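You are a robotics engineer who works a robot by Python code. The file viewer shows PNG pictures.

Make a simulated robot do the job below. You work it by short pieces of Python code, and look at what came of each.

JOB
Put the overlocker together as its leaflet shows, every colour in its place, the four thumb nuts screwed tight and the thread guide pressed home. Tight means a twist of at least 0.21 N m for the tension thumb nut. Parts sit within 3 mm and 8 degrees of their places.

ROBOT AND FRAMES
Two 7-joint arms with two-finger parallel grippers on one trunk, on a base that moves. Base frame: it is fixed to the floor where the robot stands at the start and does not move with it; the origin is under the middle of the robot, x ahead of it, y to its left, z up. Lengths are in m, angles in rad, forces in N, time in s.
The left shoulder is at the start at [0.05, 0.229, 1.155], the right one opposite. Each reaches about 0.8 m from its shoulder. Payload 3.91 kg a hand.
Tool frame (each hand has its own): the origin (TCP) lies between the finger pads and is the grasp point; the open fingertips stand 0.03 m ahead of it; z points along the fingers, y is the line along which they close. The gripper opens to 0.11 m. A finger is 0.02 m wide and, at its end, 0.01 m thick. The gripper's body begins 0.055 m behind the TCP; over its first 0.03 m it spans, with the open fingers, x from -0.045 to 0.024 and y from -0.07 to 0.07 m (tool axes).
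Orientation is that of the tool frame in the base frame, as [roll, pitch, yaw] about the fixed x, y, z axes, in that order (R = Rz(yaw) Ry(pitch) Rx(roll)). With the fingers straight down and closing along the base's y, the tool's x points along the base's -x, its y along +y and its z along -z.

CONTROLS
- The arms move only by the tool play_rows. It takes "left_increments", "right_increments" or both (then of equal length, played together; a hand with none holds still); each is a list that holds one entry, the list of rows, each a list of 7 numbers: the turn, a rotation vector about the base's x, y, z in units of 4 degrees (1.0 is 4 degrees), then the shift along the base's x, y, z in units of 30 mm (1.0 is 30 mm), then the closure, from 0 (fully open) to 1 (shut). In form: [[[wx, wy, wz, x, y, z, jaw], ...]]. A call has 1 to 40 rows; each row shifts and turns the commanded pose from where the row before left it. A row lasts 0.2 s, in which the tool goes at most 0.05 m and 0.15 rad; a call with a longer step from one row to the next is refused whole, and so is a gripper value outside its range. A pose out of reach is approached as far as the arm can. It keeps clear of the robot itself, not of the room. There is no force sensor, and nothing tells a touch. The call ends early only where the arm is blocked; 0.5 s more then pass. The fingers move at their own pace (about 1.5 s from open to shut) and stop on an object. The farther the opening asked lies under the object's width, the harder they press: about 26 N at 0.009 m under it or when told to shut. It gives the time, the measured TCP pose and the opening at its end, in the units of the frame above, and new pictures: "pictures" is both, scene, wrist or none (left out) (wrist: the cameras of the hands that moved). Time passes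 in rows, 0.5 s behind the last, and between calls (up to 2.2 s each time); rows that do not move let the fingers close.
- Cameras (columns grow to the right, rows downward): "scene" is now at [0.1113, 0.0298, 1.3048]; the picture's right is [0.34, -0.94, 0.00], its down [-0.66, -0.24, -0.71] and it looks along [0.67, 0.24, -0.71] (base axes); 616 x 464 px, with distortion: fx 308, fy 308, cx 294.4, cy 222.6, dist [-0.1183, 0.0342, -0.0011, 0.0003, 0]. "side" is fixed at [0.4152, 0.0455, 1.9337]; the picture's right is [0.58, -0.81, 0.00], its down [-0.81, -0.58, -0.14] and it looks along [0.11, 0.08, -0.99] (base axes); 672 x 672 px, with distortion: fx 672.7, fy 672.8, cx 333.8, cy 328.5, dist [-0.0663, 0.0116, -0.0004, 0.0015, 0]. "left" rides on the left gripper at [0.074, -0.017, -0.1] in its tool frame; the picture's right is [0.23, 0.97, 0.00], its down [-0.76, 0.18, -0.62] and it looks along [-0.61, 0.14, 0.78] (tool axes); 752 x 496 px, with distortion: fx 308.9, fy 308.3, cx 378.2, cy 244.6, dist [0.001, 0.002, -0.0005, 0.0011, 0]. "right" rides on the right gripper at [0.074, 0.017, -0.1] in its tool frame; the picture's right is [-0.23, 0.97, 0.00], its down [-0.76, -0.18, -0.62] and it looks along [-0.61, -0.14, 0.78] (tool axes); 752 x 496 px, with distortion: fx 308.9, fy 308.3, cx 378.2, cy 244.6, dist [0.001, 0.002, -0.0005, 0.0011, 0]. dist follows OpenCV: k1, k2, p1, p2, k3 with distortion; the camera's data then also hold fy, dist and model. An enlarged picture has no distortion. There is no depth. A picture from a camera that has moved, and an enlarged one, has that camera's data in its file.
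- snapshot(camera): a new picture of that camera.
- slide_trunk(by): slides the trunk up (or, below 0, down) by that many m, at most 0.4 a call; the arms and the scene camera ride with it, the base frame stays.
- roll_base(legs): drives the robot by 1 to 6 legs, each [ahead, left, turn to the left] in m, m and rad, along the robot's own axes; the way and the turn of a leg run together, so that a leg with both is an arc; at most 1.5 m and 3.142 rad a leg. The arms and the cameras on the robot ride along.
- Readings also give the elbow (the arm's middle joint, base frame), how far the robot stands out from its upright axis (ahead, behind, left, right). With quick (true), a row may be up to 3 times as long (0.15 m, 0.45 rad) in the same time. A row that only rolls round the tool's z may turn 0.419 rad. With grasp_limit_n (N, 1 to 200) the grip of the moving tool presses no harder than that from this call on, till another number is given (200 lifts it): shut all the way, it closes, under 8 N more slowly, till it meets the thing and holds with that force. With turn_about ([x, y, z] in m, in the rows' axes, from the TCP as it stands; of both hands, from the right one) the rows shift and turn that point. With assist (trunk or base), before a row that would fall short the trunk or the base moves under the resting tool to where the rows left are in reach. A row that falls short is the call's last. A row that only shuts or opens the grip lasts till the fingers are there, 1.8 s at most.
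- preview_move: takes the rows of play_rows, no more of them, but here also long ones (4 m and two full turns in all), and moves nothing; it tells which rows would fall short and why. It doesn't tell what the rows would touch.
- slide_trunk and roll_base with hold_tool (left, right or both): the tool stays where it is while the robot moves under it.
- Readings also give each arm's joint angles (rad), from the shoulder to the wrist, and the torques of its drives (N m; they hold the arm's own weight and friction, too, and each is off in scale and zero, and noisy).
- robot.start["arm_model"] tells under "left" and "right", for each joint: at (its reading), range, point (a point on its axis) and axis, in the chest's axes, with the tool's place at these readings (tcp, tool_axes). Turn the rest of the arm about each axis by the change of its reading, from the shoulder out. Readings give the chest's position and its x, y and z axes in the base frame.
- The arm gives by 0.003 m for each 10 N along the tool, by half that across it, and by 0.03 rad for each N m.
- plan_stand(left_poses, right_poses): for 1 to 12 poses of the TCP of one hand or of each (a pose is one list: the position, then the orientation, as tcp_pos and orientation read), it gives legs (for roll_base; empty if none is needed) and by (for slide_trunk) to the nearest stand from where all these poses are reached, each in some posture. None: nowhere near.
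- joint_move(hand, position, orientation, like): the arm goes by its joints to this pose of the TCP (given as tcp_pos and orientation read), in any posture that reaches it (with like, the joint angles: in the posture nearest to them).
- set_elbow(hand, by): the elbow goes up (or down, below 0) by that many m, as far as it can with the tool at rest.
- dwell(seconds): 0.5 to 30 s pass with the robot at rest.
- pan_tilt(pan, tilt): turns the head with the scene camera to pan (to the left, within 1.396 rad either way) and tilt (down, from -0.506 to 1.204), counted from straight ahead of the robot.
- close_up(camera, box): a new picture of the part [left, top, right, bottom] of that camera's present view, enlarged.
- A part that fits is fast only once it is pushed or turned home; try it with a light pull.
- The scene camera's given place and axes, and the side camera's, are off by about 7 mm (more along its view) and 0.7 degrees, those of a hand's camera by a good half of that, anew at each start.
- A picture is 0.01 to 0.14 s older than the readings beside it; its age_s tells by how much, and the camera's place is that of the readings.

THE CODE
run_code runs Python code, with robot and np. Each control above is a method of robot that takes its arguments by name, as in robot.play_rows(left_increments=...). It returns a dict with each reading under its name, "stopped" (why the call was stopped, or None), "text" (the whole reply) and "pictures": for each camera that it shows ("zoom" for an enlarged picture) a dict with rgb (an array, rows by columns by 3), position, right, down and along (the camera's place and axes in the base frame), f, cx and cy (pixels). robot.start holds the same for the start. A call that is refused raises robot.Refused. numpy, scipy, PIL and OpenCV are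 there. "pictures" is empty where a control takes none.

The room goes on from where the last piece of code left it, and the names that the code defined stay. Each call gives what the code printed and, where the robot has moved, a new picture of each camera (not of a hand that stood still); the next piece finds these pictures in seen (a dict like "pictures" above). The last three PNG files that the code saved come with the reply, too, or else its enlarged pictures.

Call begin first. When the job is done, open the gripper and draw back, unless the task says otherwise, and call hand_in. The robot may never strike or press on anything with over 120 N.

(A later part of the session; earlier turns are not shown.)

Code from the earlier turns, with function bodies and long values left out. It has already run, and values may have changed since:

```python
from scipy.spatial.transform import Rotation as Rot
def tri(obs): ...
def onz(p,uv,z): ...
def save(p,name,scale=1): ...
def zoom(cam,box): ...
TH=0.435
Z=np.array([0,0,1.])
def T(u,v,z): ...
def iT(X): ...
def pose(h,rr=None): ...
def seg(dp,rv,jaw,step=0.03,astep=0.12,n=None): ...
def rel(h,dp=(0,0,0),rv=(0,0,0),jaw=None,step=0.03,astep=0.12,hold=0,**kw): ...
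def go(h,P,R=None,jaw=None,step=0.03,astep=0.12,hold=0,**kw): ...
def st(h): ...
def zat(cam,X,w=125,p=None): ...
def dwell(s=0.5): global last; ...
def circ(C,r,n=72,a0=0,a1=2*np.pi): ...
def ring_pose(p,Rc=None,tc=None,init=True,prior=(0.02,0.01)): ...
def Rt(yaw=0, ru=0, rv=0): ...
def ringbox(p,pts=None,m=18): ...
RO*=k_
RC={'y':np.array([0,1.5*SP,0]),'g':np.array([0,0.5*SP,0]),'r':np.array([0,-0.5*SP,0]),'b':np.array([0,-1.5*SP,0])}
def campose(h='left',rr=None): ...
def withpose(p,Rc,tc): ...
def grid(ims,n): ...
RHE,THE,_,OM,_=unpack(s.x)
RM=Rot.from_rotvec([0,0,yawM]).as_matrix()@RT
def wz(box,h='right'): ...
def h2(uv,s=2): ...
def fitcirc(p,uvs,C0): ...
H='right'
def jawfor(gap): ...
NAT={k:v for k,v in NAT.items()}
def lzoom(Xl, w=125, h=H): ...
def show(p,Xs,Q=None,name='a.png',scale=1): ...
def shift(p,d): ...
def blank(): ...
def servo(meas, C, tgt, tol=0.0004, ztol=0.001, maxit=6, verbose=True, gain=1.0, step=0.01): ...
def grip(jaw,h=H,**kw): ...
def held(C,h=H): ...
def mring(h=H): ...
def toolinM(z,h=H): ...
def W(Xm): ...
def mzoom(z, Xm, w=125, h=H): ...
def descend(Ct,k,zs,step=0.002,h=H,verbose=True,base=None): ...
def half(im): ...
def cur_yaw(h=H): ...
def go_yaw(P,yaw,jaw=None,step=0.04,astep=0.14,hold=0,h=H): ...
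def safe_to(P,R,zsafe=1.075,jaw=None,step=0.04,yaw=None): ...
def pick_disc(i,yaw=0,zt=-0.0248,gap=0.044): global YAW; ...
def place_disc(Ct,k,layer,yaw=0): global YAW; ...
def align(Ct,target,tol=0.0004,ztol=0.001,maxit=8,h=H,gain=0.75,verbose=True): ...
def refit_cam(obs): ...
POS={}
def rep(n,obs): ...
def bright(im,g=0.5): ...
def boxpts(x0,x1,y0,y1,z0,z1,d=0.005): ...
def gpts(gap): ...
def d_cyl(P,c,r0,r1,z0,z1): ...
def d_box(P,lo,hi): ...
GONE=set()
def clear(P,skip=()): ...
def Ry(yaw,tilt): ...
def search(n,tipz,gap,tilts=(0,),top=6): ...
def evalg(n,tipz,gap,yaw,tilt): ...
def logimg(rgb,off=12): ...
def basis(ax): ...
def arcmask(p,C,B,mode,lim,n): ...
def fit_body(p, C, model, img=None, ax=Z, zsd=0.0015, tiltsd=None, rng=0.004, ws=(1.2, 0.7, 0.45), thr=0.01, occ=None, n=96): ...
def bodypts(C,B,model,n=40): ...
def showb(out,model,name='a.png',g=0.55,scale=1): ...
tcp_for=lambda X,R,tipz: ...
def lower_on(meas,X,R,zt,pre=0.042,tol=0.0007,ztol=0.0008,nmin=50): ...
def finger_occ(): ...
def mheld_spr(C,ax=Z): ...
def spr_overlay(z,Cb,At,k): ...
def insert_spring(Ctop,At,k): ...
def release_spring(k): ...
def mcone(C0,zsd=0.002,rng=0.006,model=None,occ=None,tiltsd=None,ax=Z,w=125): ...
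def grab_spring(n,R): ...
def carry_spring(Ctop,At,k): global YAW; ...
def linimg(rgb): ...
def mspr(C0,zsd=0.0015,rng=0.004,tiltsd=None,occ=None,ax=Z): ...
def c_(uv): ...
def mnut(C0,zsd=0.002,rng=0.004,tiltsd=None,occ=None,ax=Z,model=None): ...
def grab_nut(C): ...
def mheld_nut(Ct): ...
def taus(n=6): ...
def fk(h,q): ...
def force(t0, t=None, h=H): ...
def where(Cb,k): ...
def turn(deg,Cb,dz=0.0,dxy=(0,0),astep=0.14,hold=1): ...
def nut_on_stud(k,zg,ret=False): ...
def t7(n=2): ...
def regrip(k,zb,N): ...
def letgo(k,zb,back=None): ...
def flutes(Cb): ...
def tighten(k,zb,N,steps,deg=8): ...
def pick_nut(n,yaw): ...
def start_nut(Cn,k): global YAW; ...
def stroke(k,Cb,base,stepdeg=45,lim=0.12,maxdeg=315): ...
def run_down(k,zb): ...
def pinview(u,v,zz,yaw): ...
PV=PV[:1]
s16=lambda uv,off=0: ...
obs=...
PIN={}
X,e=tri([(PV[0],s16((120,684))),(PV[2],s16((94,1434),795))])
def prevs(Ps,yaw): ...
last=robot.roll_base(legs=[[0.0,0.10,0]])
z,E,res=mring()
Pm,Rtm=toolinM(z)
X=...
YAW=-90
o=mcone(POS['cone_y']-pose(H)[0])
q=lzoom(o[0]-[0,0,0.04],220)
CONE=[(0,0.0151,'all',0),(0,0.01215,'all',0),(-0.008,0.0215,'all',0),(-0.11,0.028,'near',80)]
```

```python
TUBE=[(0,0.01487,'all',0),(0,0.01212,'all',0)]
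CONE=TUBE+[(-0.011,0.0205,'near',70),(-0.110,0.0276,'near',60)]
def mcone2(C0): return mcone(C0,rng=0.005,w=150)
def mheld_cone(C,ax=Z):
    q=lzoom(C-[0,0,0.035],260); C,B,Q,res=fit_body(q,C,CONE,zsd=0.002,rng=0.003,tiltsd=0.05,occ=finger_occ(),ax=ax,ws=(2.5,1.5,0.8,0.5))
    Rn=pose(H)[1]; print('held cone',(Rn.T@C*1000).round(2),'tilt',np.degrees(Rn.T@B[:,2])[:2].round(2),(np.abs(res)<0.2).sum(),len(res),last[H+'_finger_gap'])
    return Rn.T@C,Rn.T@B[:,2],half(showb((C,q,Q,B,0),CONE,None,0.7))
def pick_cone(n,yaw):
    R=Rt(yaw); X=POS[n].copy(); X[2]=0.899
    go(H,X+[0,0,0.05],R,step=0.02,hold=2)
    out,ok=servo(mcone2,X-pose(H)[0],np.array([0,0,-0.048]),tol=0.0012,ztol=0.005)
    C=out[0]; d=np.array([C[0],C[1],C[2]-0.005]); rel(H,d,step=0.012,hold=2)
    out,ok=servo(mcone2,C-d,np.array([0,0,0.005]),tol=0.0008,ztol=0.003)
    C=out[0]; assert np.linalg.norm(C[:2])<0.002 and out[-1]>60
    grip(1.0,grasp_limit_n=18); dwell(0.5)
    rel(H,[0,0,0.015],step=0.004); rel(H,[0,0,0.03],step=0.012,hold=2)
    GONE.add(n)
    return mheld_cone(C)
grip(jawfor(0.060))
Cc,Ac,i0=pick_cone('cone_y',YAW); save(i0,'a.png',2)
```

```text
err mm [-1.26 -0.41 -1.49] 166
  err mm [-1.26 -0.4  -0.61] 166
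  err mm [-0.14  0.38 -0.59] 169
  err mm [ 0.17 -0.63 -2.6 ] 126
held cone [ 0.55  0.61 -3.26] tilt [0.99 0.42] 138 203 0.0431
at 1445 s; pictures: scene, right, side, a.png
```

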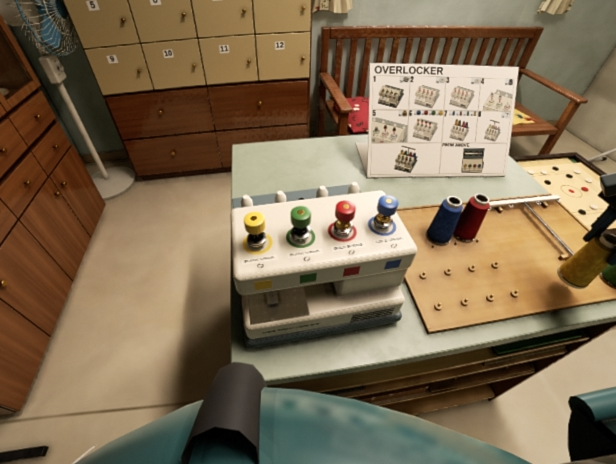

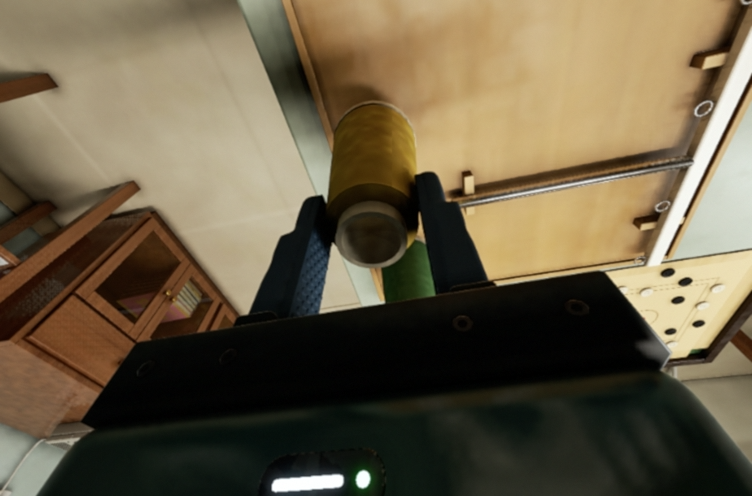

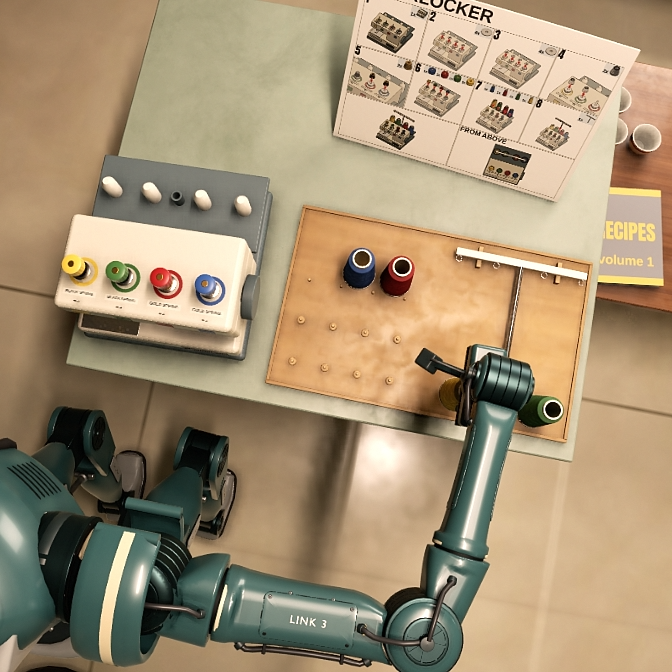

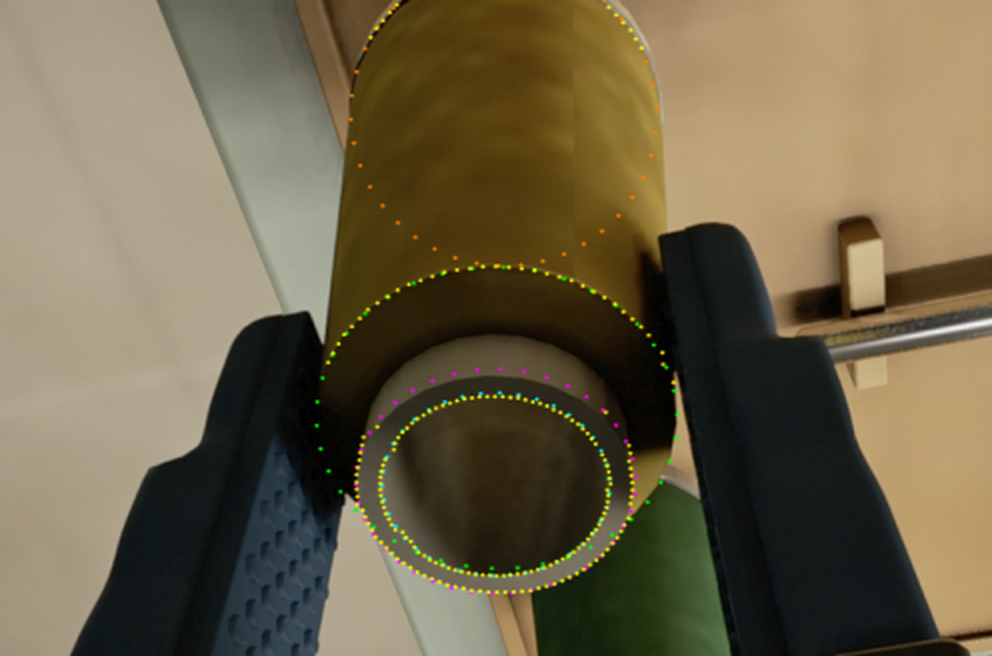

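```python
def mheld_cone(C,ax=Z):
    q=lzoom(C-[0,0,0.040],300); C,B,Q,res=fit_body(q,C,CONE,zsd=0.002,rng=0.003,tiltsd=0.05,occ=finger_occ(),ax=ax,ws=(2.5,1.5,0.8,0.5))
    Rn=pose(H)[1]; print('held cone',(Rn.T@C*1000).round(2),'tilt',np.degrees(Rn.T@B[:,2])[:2].round(2),(np.abs(res)<0.2).sum(),len(res),last[H+'_finger_gap'])
    return Rn.T@C,Rn.T@B[:,2],half(showb((C,q,Q,B,0),CONE,None,0.7))
def mring2():
    # rings seen from the side: match against the readings first
    Rc,tc=campose(H); z=zoom(H,ringbox(withpose(NAT,Rc,tc),m=10))
    Rc_,tc_,E,res=ring_pose(z,RM.T@Rc,RM.T@(tc-OM),init=False,prior=(0.0015,0.002))
    return withpose(z,Rc_,tc_),E,res
def carry_cone(Cc,Ac,k):
    R=Rt(-90); p=pose(H)[0]
    rel(H,[0,0,1.075-p[2]],step=0.025)
    go_yaw(T(0.68,-0.12,1.075),-90,step=0.03); go(H,W([0.158,-0.16,0])*[1,1,0]+[0,0,1.075],R,step=0.03)
    Cb=Cc-0.11*Ac; X=W(PIN[k])-R@Cb
    go(H,X*[1,1,0]+[0,0,1.075],R,step=0.025)
    go(H,X+[0,0,0.010],R,step=0.012,hold=3); st(H)
    Rn=pose(H)[1]; Cc,Ac,i0=mheld_cone(Rn@Cc,Rn@Ac); Cb=Cc-0.11*Ac
    z,E,res=mring2(); Pm,Rtm=toolinM(z)
    print('by rings',((Pm+Rtm@Cb-PIN[k])*1000).round(1),len(res),'by readings',((RM.T@(pose(H)[0]+Rn@Cb-OM)-PIN[k])*1000).round(1))
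    return Cc,Ac,[i0,half(show(z,[np.concatenate([circ(RC[j],RO,24) for j in 'ygrb'])],None,None))]
Cc,Ac,ims=carry_cone(Cc,Ac,'y')
ims.append(half(zat('scene',W(PIN['y']),110)['rgb']))
save(grid(ims,3),'a.png')
```

```text
right t 1454.7 uvz [0.7066 0.2759 1.0408] rv(uvz) deg [ -0.11  -0.25 -89.93] gap 0.0427 q [1.709, -0.054, -1.529, 0.771, -1.501, 1.695, -0.731] tau [18.09, -0.49, 3.89, 0.25, 0.35, -0.08, -0.15]
held cone [-0.59  0.25 -2.04] tilt [0.53 0.25] 197 230 0.0427
by rings [-0.4 -0.4  9.1] 88 by readings [ 0.7 -0.8  8.4]
at 1455 s; pictures: scene, right, side, a.png
```

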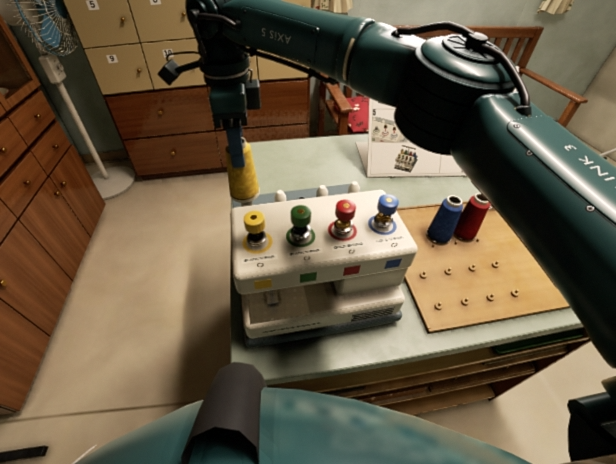

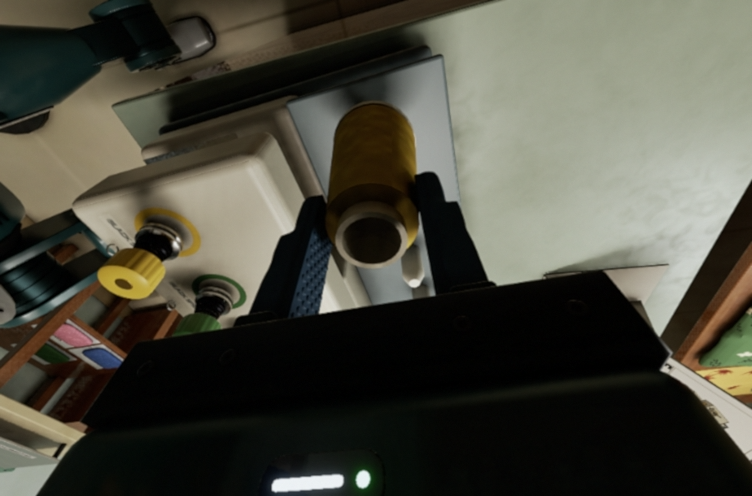

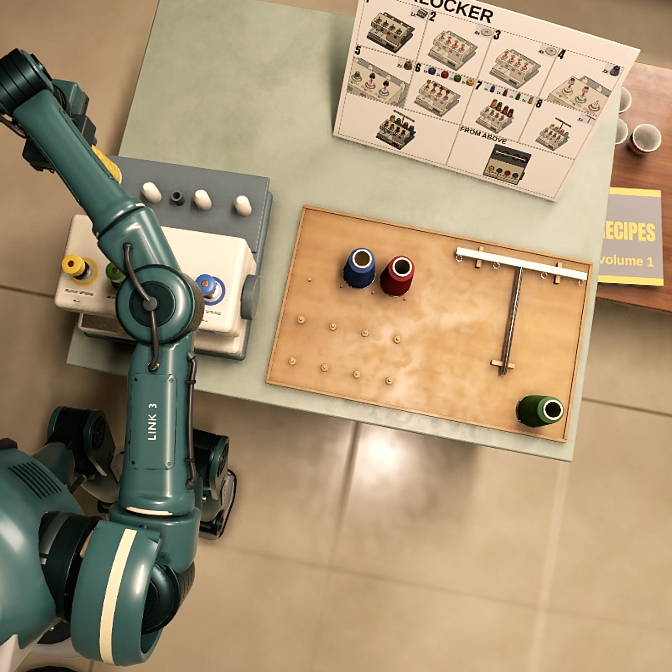

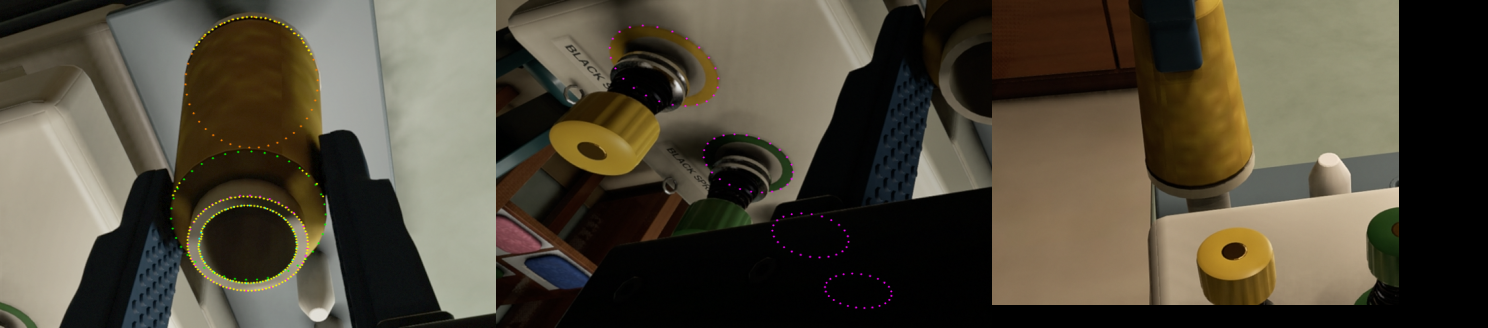

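```python
def seat_cone(Cc,Ac,k):
    Cb=Cc-0.11*Ac; t0,_=taus(4)
    def bot(): 
        P,Rn=pose(H); return RM.T@(P+Rn@Cb-OM)-PIN[k]
    for dz in [0.014,0.010,0.010,0.010,0.008,0.004,0.003,0.002,0.002,0.002,0.002,0.002]:
        b=bot()
        if b[2]<-0.044: dz=min(dz,0.002)
        rel(H,[0,0,-dz],step=0.004,hold=1); t,_=taus(1); F=force(t0,t); b=bot()
        print('  bottom',(b*1000).round(1),'F',F.round(1))
        if F[2]>3.5: break
    if b[2]>-0.046: raise RuntimeError('stopped high')
    rel(H,[0,0,0.0008],hold=1)
    grip(jawfor(0.060)); dwell(0.5)
    C0=W(PIN[k]*[1,1,0]+[0,0,0.019])-pose(H)[0]; o=mcone2(C0)
    print('cone top from pin axis',((RM.T@(o[0]+pose(H)[0]-OM)-PIN[k]*[1,1,0])*1000).round(1),o[-1])
    rel(H,[0,0,0.075],step=0.015)
    return [half(showb(o,TUBE,None,0.8)),half(zat('scene',W(PIN[k]+[0,0,0.02]),130)['rgb'])]
ims=seat_cone(Cc,Ac,'y'); save(grid(ims,2),'a.png',1.3)
```

```text
bottom [-0.6 -1.9 -4.2] F [-0.1  0.1 -0.6]
  bottom [ -0.4  -1.7 -13.9] F [ 0.2 -0.4  0.1]
  bottom [ -0.5  -1.8 -24.1] F [ 0.1 -0.2 -0.6]
  bottom [  0.4  -2.1 -33.2] F [ 0.2 -0.2  0.1]
  bottom [  0.5  -2.2 -42.3] F [ 0.1 -0.4 -0.7]
  bottom [  1.3  -3.6 -46.7] F [ 0.3 -0.7 -0.4]
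  bottom [ -0.6  -2.9 -48. ] F [ 0.2 -0.1 -0.7]
  bottom [ -0.7  -2.9 -48.1] F [0.4 0.2 2.8]
  bottom [ -0.7  -2.7 -48.2] F [ 0.5 -0.3  7. ]
cone top from pin axis [ 0.8  0.2 21.7] 174
at 1472 s; pictures: scene, right, side, a.png
```

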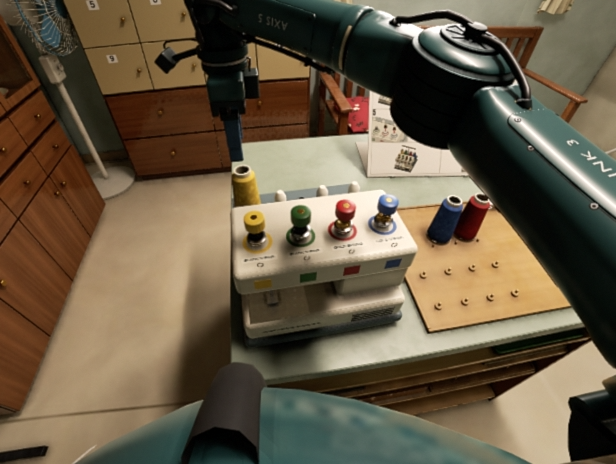

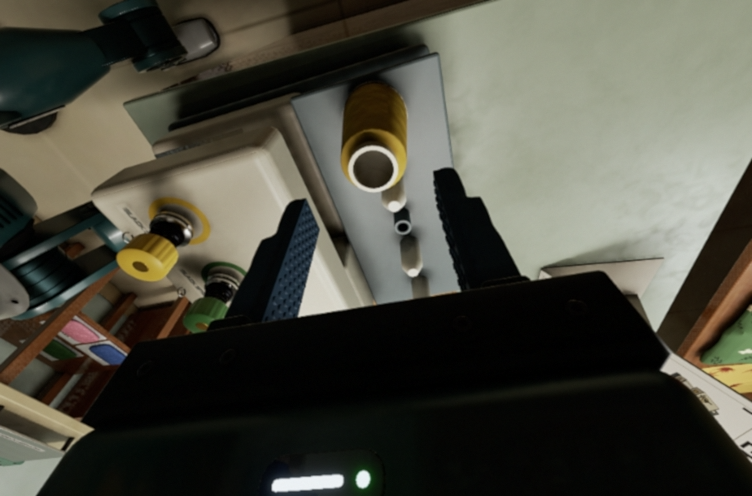

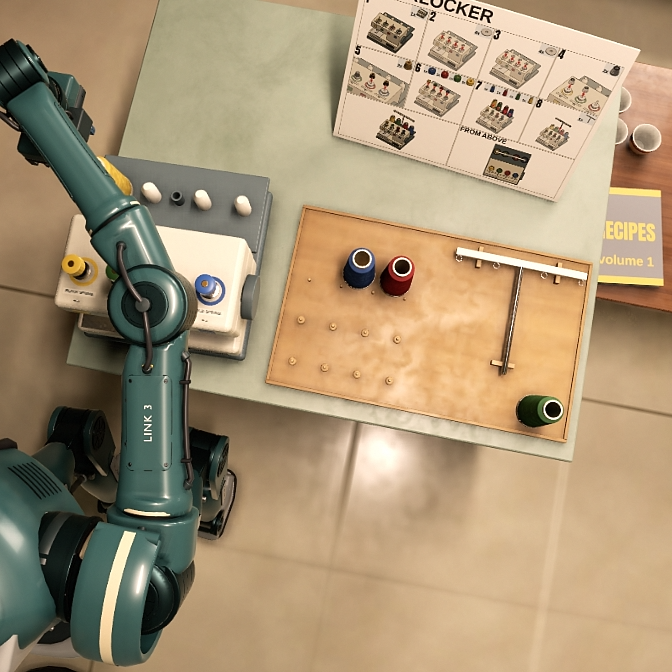

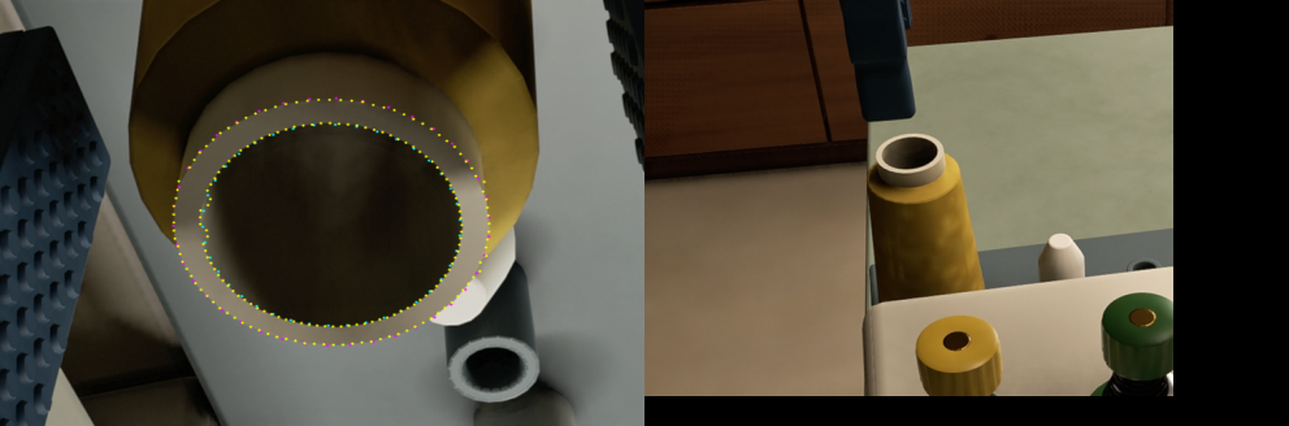

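```python
def do_cone(n,k,yaw):
    global YAW
    YAW=yaw; safe_to(POS[n],None,zsafe=1.09,jaw=jawfor(0.060),step=0.035)
    go(H,POS[n]+[0,0,0.11],Rt(YAW),hold=2)
    o=mcone(POS[n]-pose(H)[0]); print(n,'seen at',iT(o[0]+pose(H)[0]),'expected',iT(POS[n]),o[-1])
    assert o[-1]>80 and np.linalg.norm(o[0]+pose(H)[0]-POS[n])<0.007
    Cc,Ac,i0=pick_cone(n,YAW)
    Cc,Ac,ims=carry_cone(Cc,Ac,k)
    P,Rn=pose(H); e=RM.T@(P+Rn@(Cc-0.055*Ac)-OM)-PIN[k]
    assert np.linalg.norm(e[:2])<0.005
    if np.linalg.norm(e[:2])>0.0015: rel(H,RM@(-e*[1,1,0]*0.8),hold=2)
    return [i0]+ims[:1]+seat_cone(Cc,Ac,k)
ims=do_cone('cone_g','g',-90); save(grid(ims,2),'a.png',1.2)
```

```text
cone_g seen at [ 0.4829 -0.4741  0.9013] expected [ 0.4818 -0.4769  0.8973] 170
  err mm [2.04 3.87 2.13] 150
  err mm [-0.37 -1.41  1.96] 153
  err mm [-0.14  0.05  2.12] 155
  err mm [-1.67 -1.02 -1.19] 121
  err mm [-0.31  0.11 -0.38] 111
held cone [ 0.41  0.37 -4.94] tilt [ 0.1  -0.08] 169 243 0.0439
right t 1497.8 uvz [0.7075 0.2109 1.0361] rv(uvz) deg [ -0.21   0.12 -90.16] gap 0.0439 q [1.609, 0.148, -1.374, 0.986, -1.651, 1.765, -0.728] tau [18.04, -1.42, 4.48, 1.36, 0.32, -0.12, -0.12]
held cone [-0.33  0.34 -4.13] tilt [0.75 0.41] 186 234 0.0439
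by rings [-1.6  0.3  7.9] 153 by readings [-1.3  0.4  5.8]
  bottom [-1.6  0.3 -6.4] F [ 0.1 -0.1 -0.7]
  bottom [ -1.6  -0.  -15.8] F [ 0.4 -0.4 -0.1]
  bottom [ -1.4   0.2 -25.7] F [ 0.6 -0.  -0.2]
  bottom [ -2.5  -0.2 -35.9] F [ 0.   0.2 -0.5]
  bottom [ -1.5   0.  -42. ] F [ 0.  -0.  -0.6]
  bottom [ -1.5  -0.3 -46.8] F [ 0.2 -0.3  0.3]
  bottom [ -1.   -0.1 -48.6] F [ 0.2 -0.3  1.5]
  bottom [ -1.9  -1.  -49.3] F [ 1.9 -1.   4.5]
cone top from pin axis [-0.3  0.4 20.2] 160
at 1514 s; pictures: scene, right, side, a.png
```

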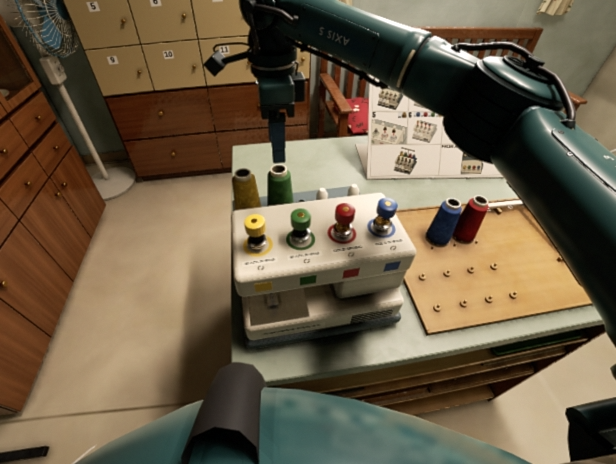

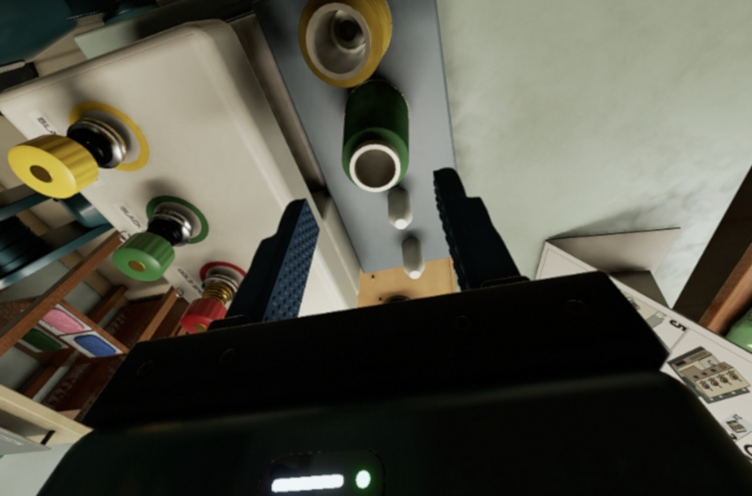

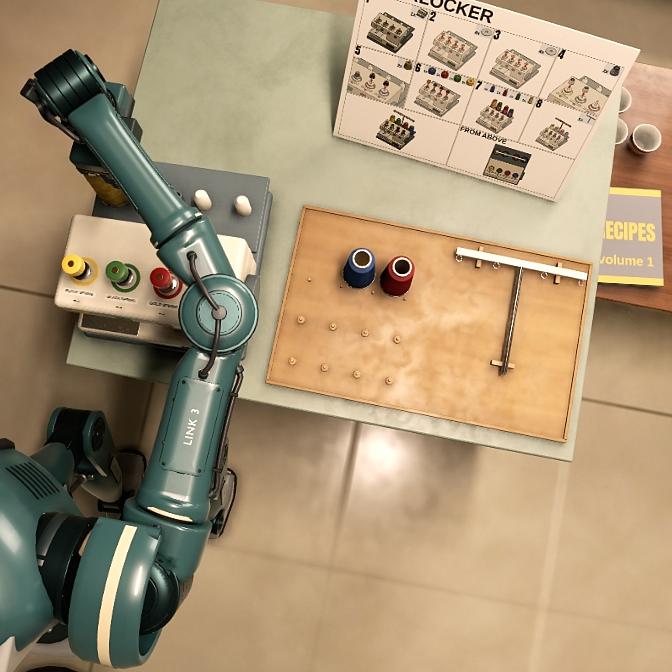

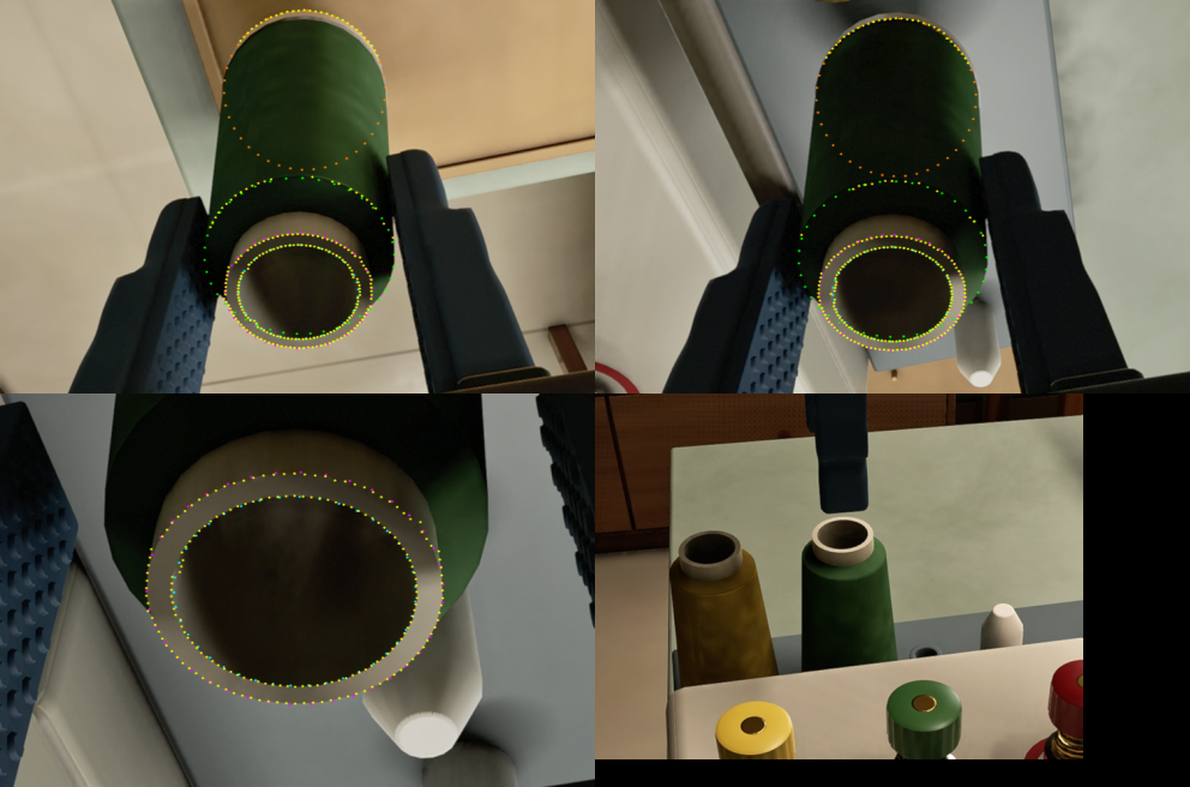

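```python
ims=do_cone('cone_r','r',-90); save(grid(ims,2),'a.png',1.0)
```

```text
cone_r seen at [ 0.6603 -0.2079  0.9008] expected [ 0.6609 -0.209   0.8977] 189
  err mm [-1.86  0.77 -0.88] 174
  err mm [ 0.02  0.54 -1.01] 175
  err mm [-0.39  1.59  0.31] 110
  err mm [ 1.3  -0.54 -0.53] 110
  err mm [ 0.12 -1.45 -0.63] 130
  err mm [-0.16  0.41 -0.83] 114
held cone [ 1.14  0.69 -4.75] tilt [1.42 0.68] 145 224 0.0428
right t 1535.4 uvz [0.7118 0.1267 1.0423] rv(uvz) deg [ -0.12   0.12 -90.05] gap 0.0428 q [1.669, 0.365, -1.484, 1.105, -1.541, 1.724, -0.817] tau [17.56, -1.56, 4.78, 0.65, 0.3, -0.08, -0.18]
held cone [ 0.13  0.41 -3.9 ] tilt [0.99 0.57] 179 231 0.0428
by rings [ 0.2  1.2 11.7] 211 by readings [ 0.2  0.2 11.8]
  bottom [-0.4 -0.7 -3.3] F [ 0.3 -0.3  0.1]
  bottom [ -0.7  -0.7 -12.4] F [ 0.2 -0.4  0.1]
  bottom [ -0.5   0.1 -22.1] F [ 0.3 -0.4  0.1]
  bottom [ -1.9   0.6 -33.3] F [-0.4 -0.7 -0.2]
  bottom [ -2.   -0.1 -41.6] F [ 0.1 -1.1  0. ]
  bottom [ -0.9   0.4 -45.4] F [-0.7 -3.4  0.6]
  bottom [ -0.4  -0.5 -47.1] F [-1.  -3.1  1.3]
  bottom [  0.9   1.2 -47.7] F [-1.2 -3.6  3.4]
  bottom [  0.8   1.2 -47.9] F [-2.7 -2.5  5.6]
cone top from pin axis [ 0.2  0.4 20.9] 153
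at 1552 s; pictures: scene, right, side, a.png
```

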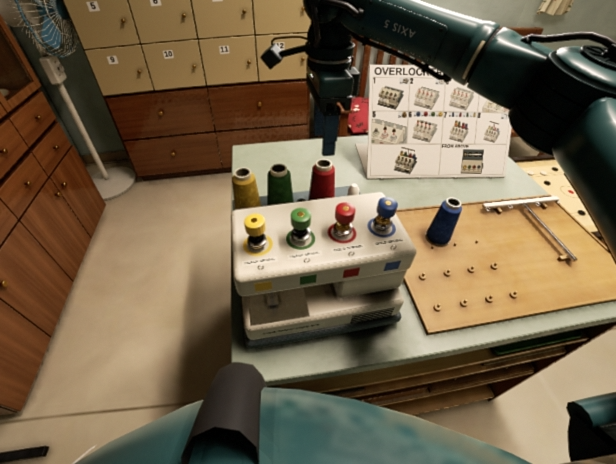

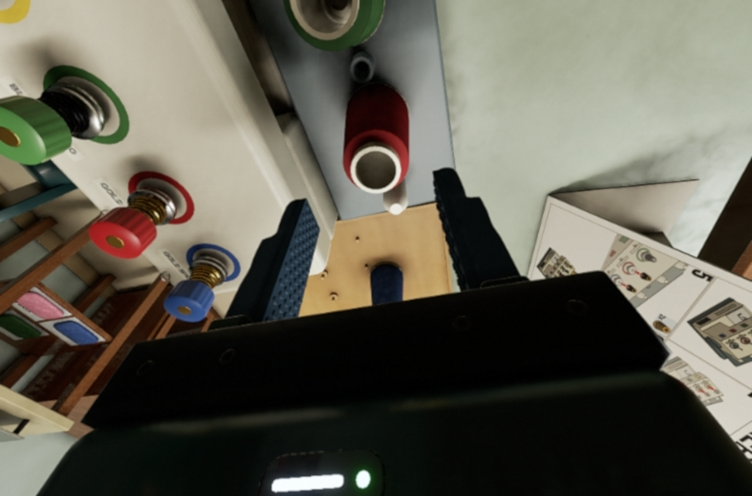

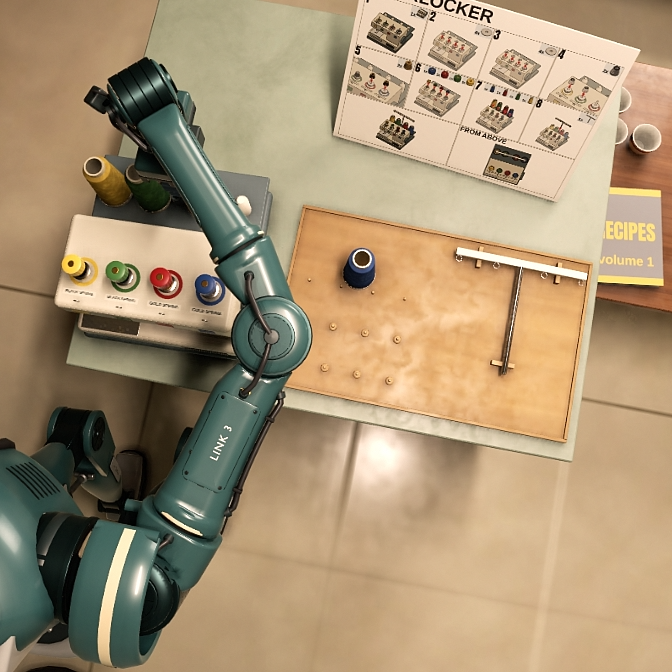

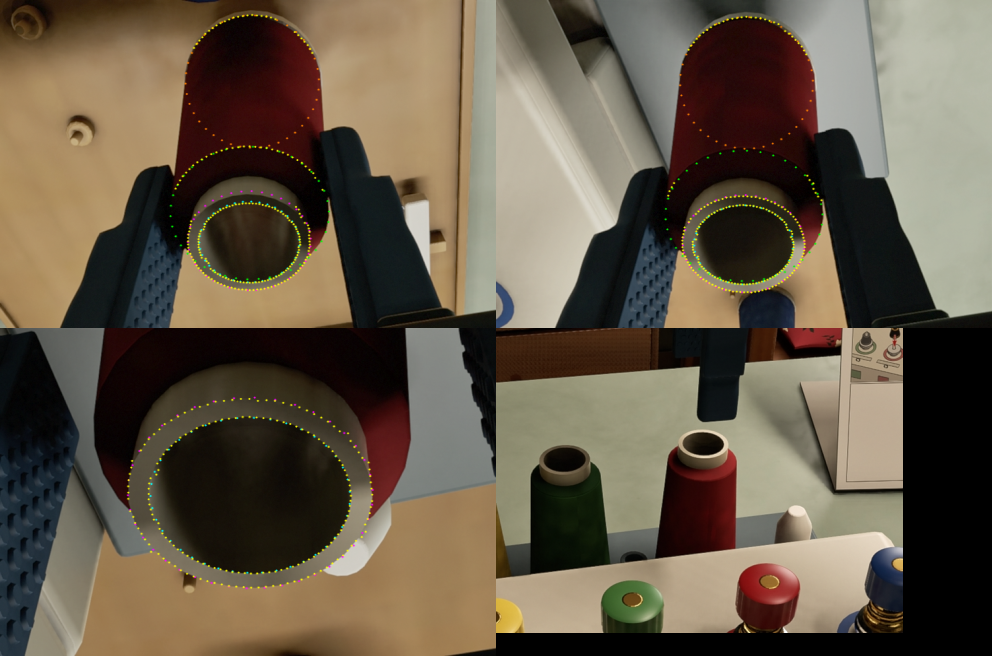

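```python
ims=do_cone('cone_b','b',-90); save(grid(ims,2),'a.png',0.9)
rel(H,[0,0,0.07],step=0.02)
q=pinview(0.685,0.16,1.15,-180)
ims=[]
for kk in 'ygrb':
    C0=PIN[kk]*[1,1,0]+[0,0,0.020]; zq=mzoom(q,C0-[0,0,0.03],150)
    C,B,Q,res=fit_body(zq,C0,TUBE,rng=0.004); print(kk,((C-PIN[kk]*[1,1,0])*1000).round(1),(np.abs(res)<0.2).sum())
    ims.append(half(show(zq,bodypts(C0,np.eye(3),CONE),None,None)))
save(grid(ims,2),'b.png',1.2)
```

```text
cone_b seen at [ 0.662  -0.1438  0.9016] expected [ 0.6624 -0.1445  0.8977] 189
  err mm [ 0.12  1.9  -0.16] 160
  err mm [-1.18  0.24 -0.11] 171
  err mm [ 0.78 -1.2  -0.17] 173
  err mm [ 0.89 -0.1  -0.08] 166
  err mm [ 0.55 -1.6   0.45] 146
  err mm [-0.18  0.48  0.31] 139
held cone [ 1.27  0.93 -5.8 ] tilt [1.45 1.01] 151 211 0.0443
right t 1571.9 uvz [0.7137 0.0587 1.0372] rv(uvz) deg [ -0.15  -0.12 -89.99] gap 0.0443 q [1.632, 0.522, -1.45, 1.171, -1.585, 1.733, -0.913] tau [17.38, -1.09, 5.21, 0.58, 0.31, -0.04, -0.16]
held cone [ 1.3   0.94 -5.89] tilt [1.44 1.  ] 159 217 0.0443
by rings [-1.3 -2.2  9.3] 134 by readings [-0.2 -1.9  8.7]
  bottom [ 1.7 -3.1 -4. ] F [ 0.1  0.3 -0.3]
  bottom [  0.3  -0.8 -14.9] F [-0.6  0.5 -0.7]
  bottom [  0.7  -2.3 -25.9] F [-0.3  0.   0. ]
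  bottom [  0.2  -3.6 -34.8] F [-0.5  0.9 -0.2]
  bottom [  0.6  -1.  -44. ] F [-0.1  0.3  0.1]
  bottom [ -0.1  -2.9 -44.5] F [-0.2  0.4  0. ]
  bottom [  0.4  -1.7 -47.3] F [-0.2  0.1 -0.8]
  bottom [  0.4  -1.6 -47.7] F [-0.1  0.4  2.3]
  bottom [  0.3  -1.8 -47.7] F [-2.6 -0.   6.3]
cone top from pin axis [ 1.3 -0.1 20.8] 147
rings 250 0.07 [-0.2912 -0.8437 -0.598 ]
y [ 0.7 -2.8 23.4] 183
g [ 0.5 -0.8 23.9] 186
r [ 1.   0.6 24. ] 187
b [ 1.5  1.3 23.7] 191
at 1594 s; pictures: scene, right, side, a.png, b.png
```

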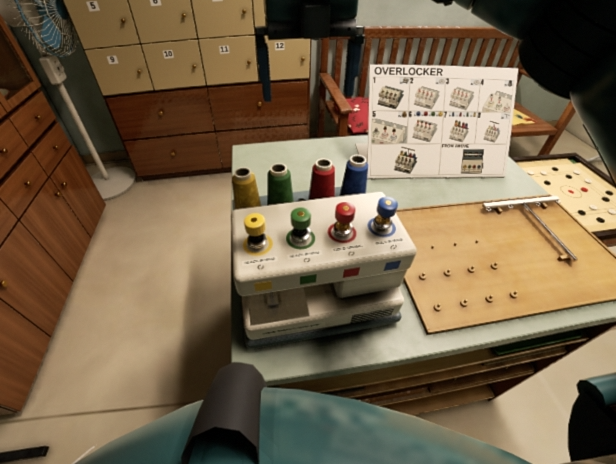

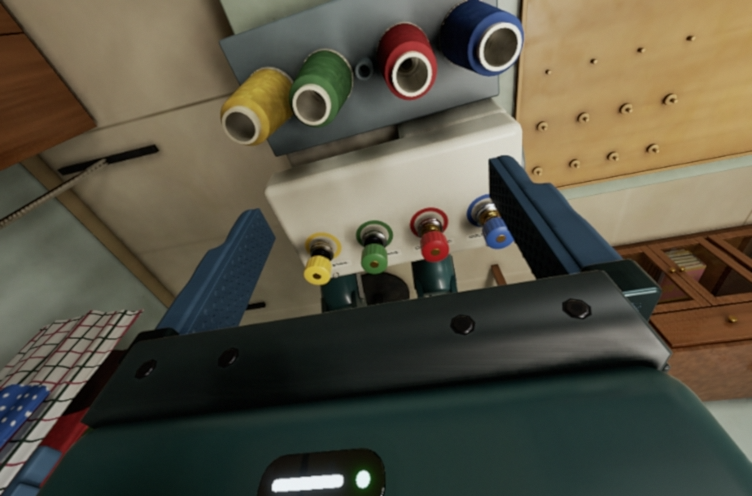

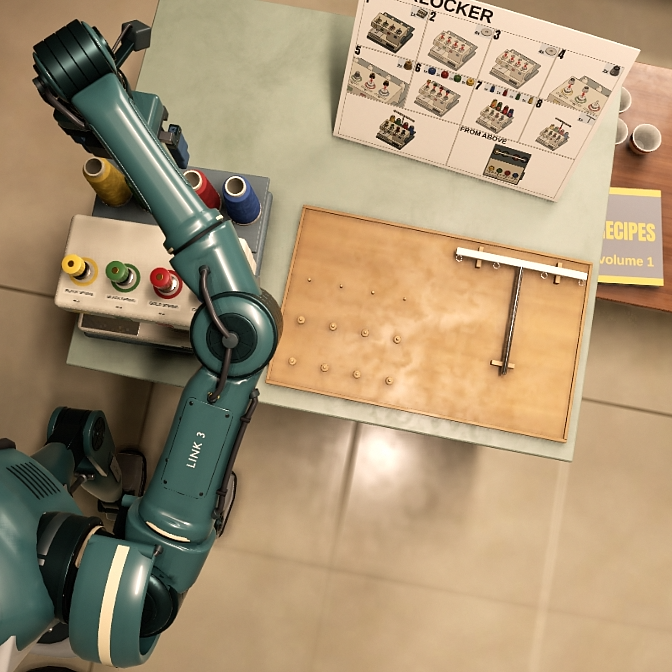

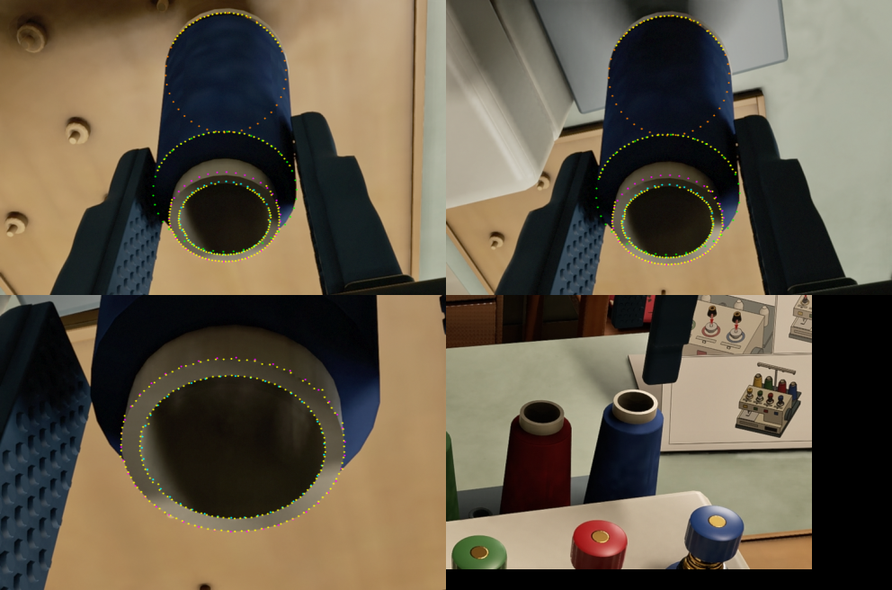

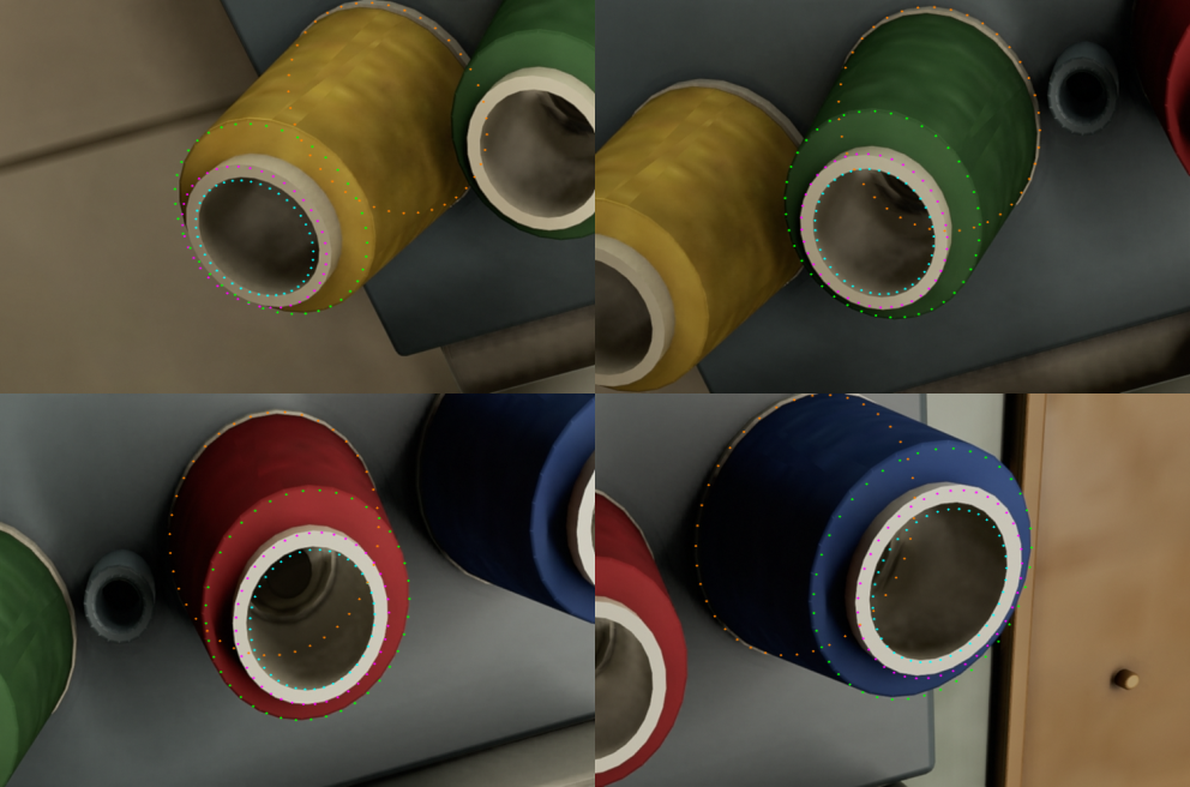

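```python
go(H,T(0.58,0.0,1.14),Rt(-180))
last=robot.roll_base(legs=[[-0.005,-0.26,0]]); print(last['stopped']); dwell(1.0); print(iT(last['chest position']),last['robot x, y, heading'],last['stands out'])
st('left'); st('right')
go_yaw(T(0.62,-0.417,1.02),-180,hold=2); dwell(0.5); st(H)
GV=[wz([130,0,630,330])]
go_yaw(T(0.63,-0.40,0.98),-60,hold=2); dwell(0.5); st(H)
GV.append(wz([130,0,630,330]))
save(GV[0],'a.png',2); save(GV[1],'b.png',2)
```

```text
None
[0.1328 0.     1.1548] [0.1181, 0.0541, 0.439] [0.542, 0.295, 0.571, 0.526]
left t 1599.3 uvz [0.4981 0.3315 1.1706] rv(uvz) deg [-0.03 -0.11  0.32] gap 0.11 q [2.119, 1.18, -1.541, 1.883, -1.182, 2.004, -2.351] tau [9.04, -4.11, 5.19, -1.31, 0.11, 0.12, -0.16]
right t 1599.3 uvz [ 0.5762 -0.2583  1.1403] rv(uvz) deg [   0.27    0.23 -180.  ] gap 0.1094 q [1.991, 0.918, -1.574, 1.714, -1.262, 1.852, 0.848] tau [12.12, -3.28, 5.07, -0.95, 0.29, -0.12, -0.14]
right t 1602.2 uvz [ 0.6182 -0.4175  1.0203] rv(uvz) deg [   0.27    0.23 -180.  ] gap 0.1094 q [1.756, 1.145, -1.651, 1.485, -1.499, 1.662, 0.349] tau [11.65, -3.0, 5.46, 0.18, 0.29, -0.17, -0.16]
right t 1606.2 uvz [ 0.6323 -0.3981  0.9786] rv(uvz) deg [ -0.35   0.06 -59.97] gap 0.1094 q [1.628, 1.091, -1.628, 1.473, -1.546, 1.571, -1.705] tau [12.63, -0.78, 5.4, 0.25, 0.33, -0.13, -0.07]
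at 1606 s; pictures: scene, right, left, side, a.png, b.png
```

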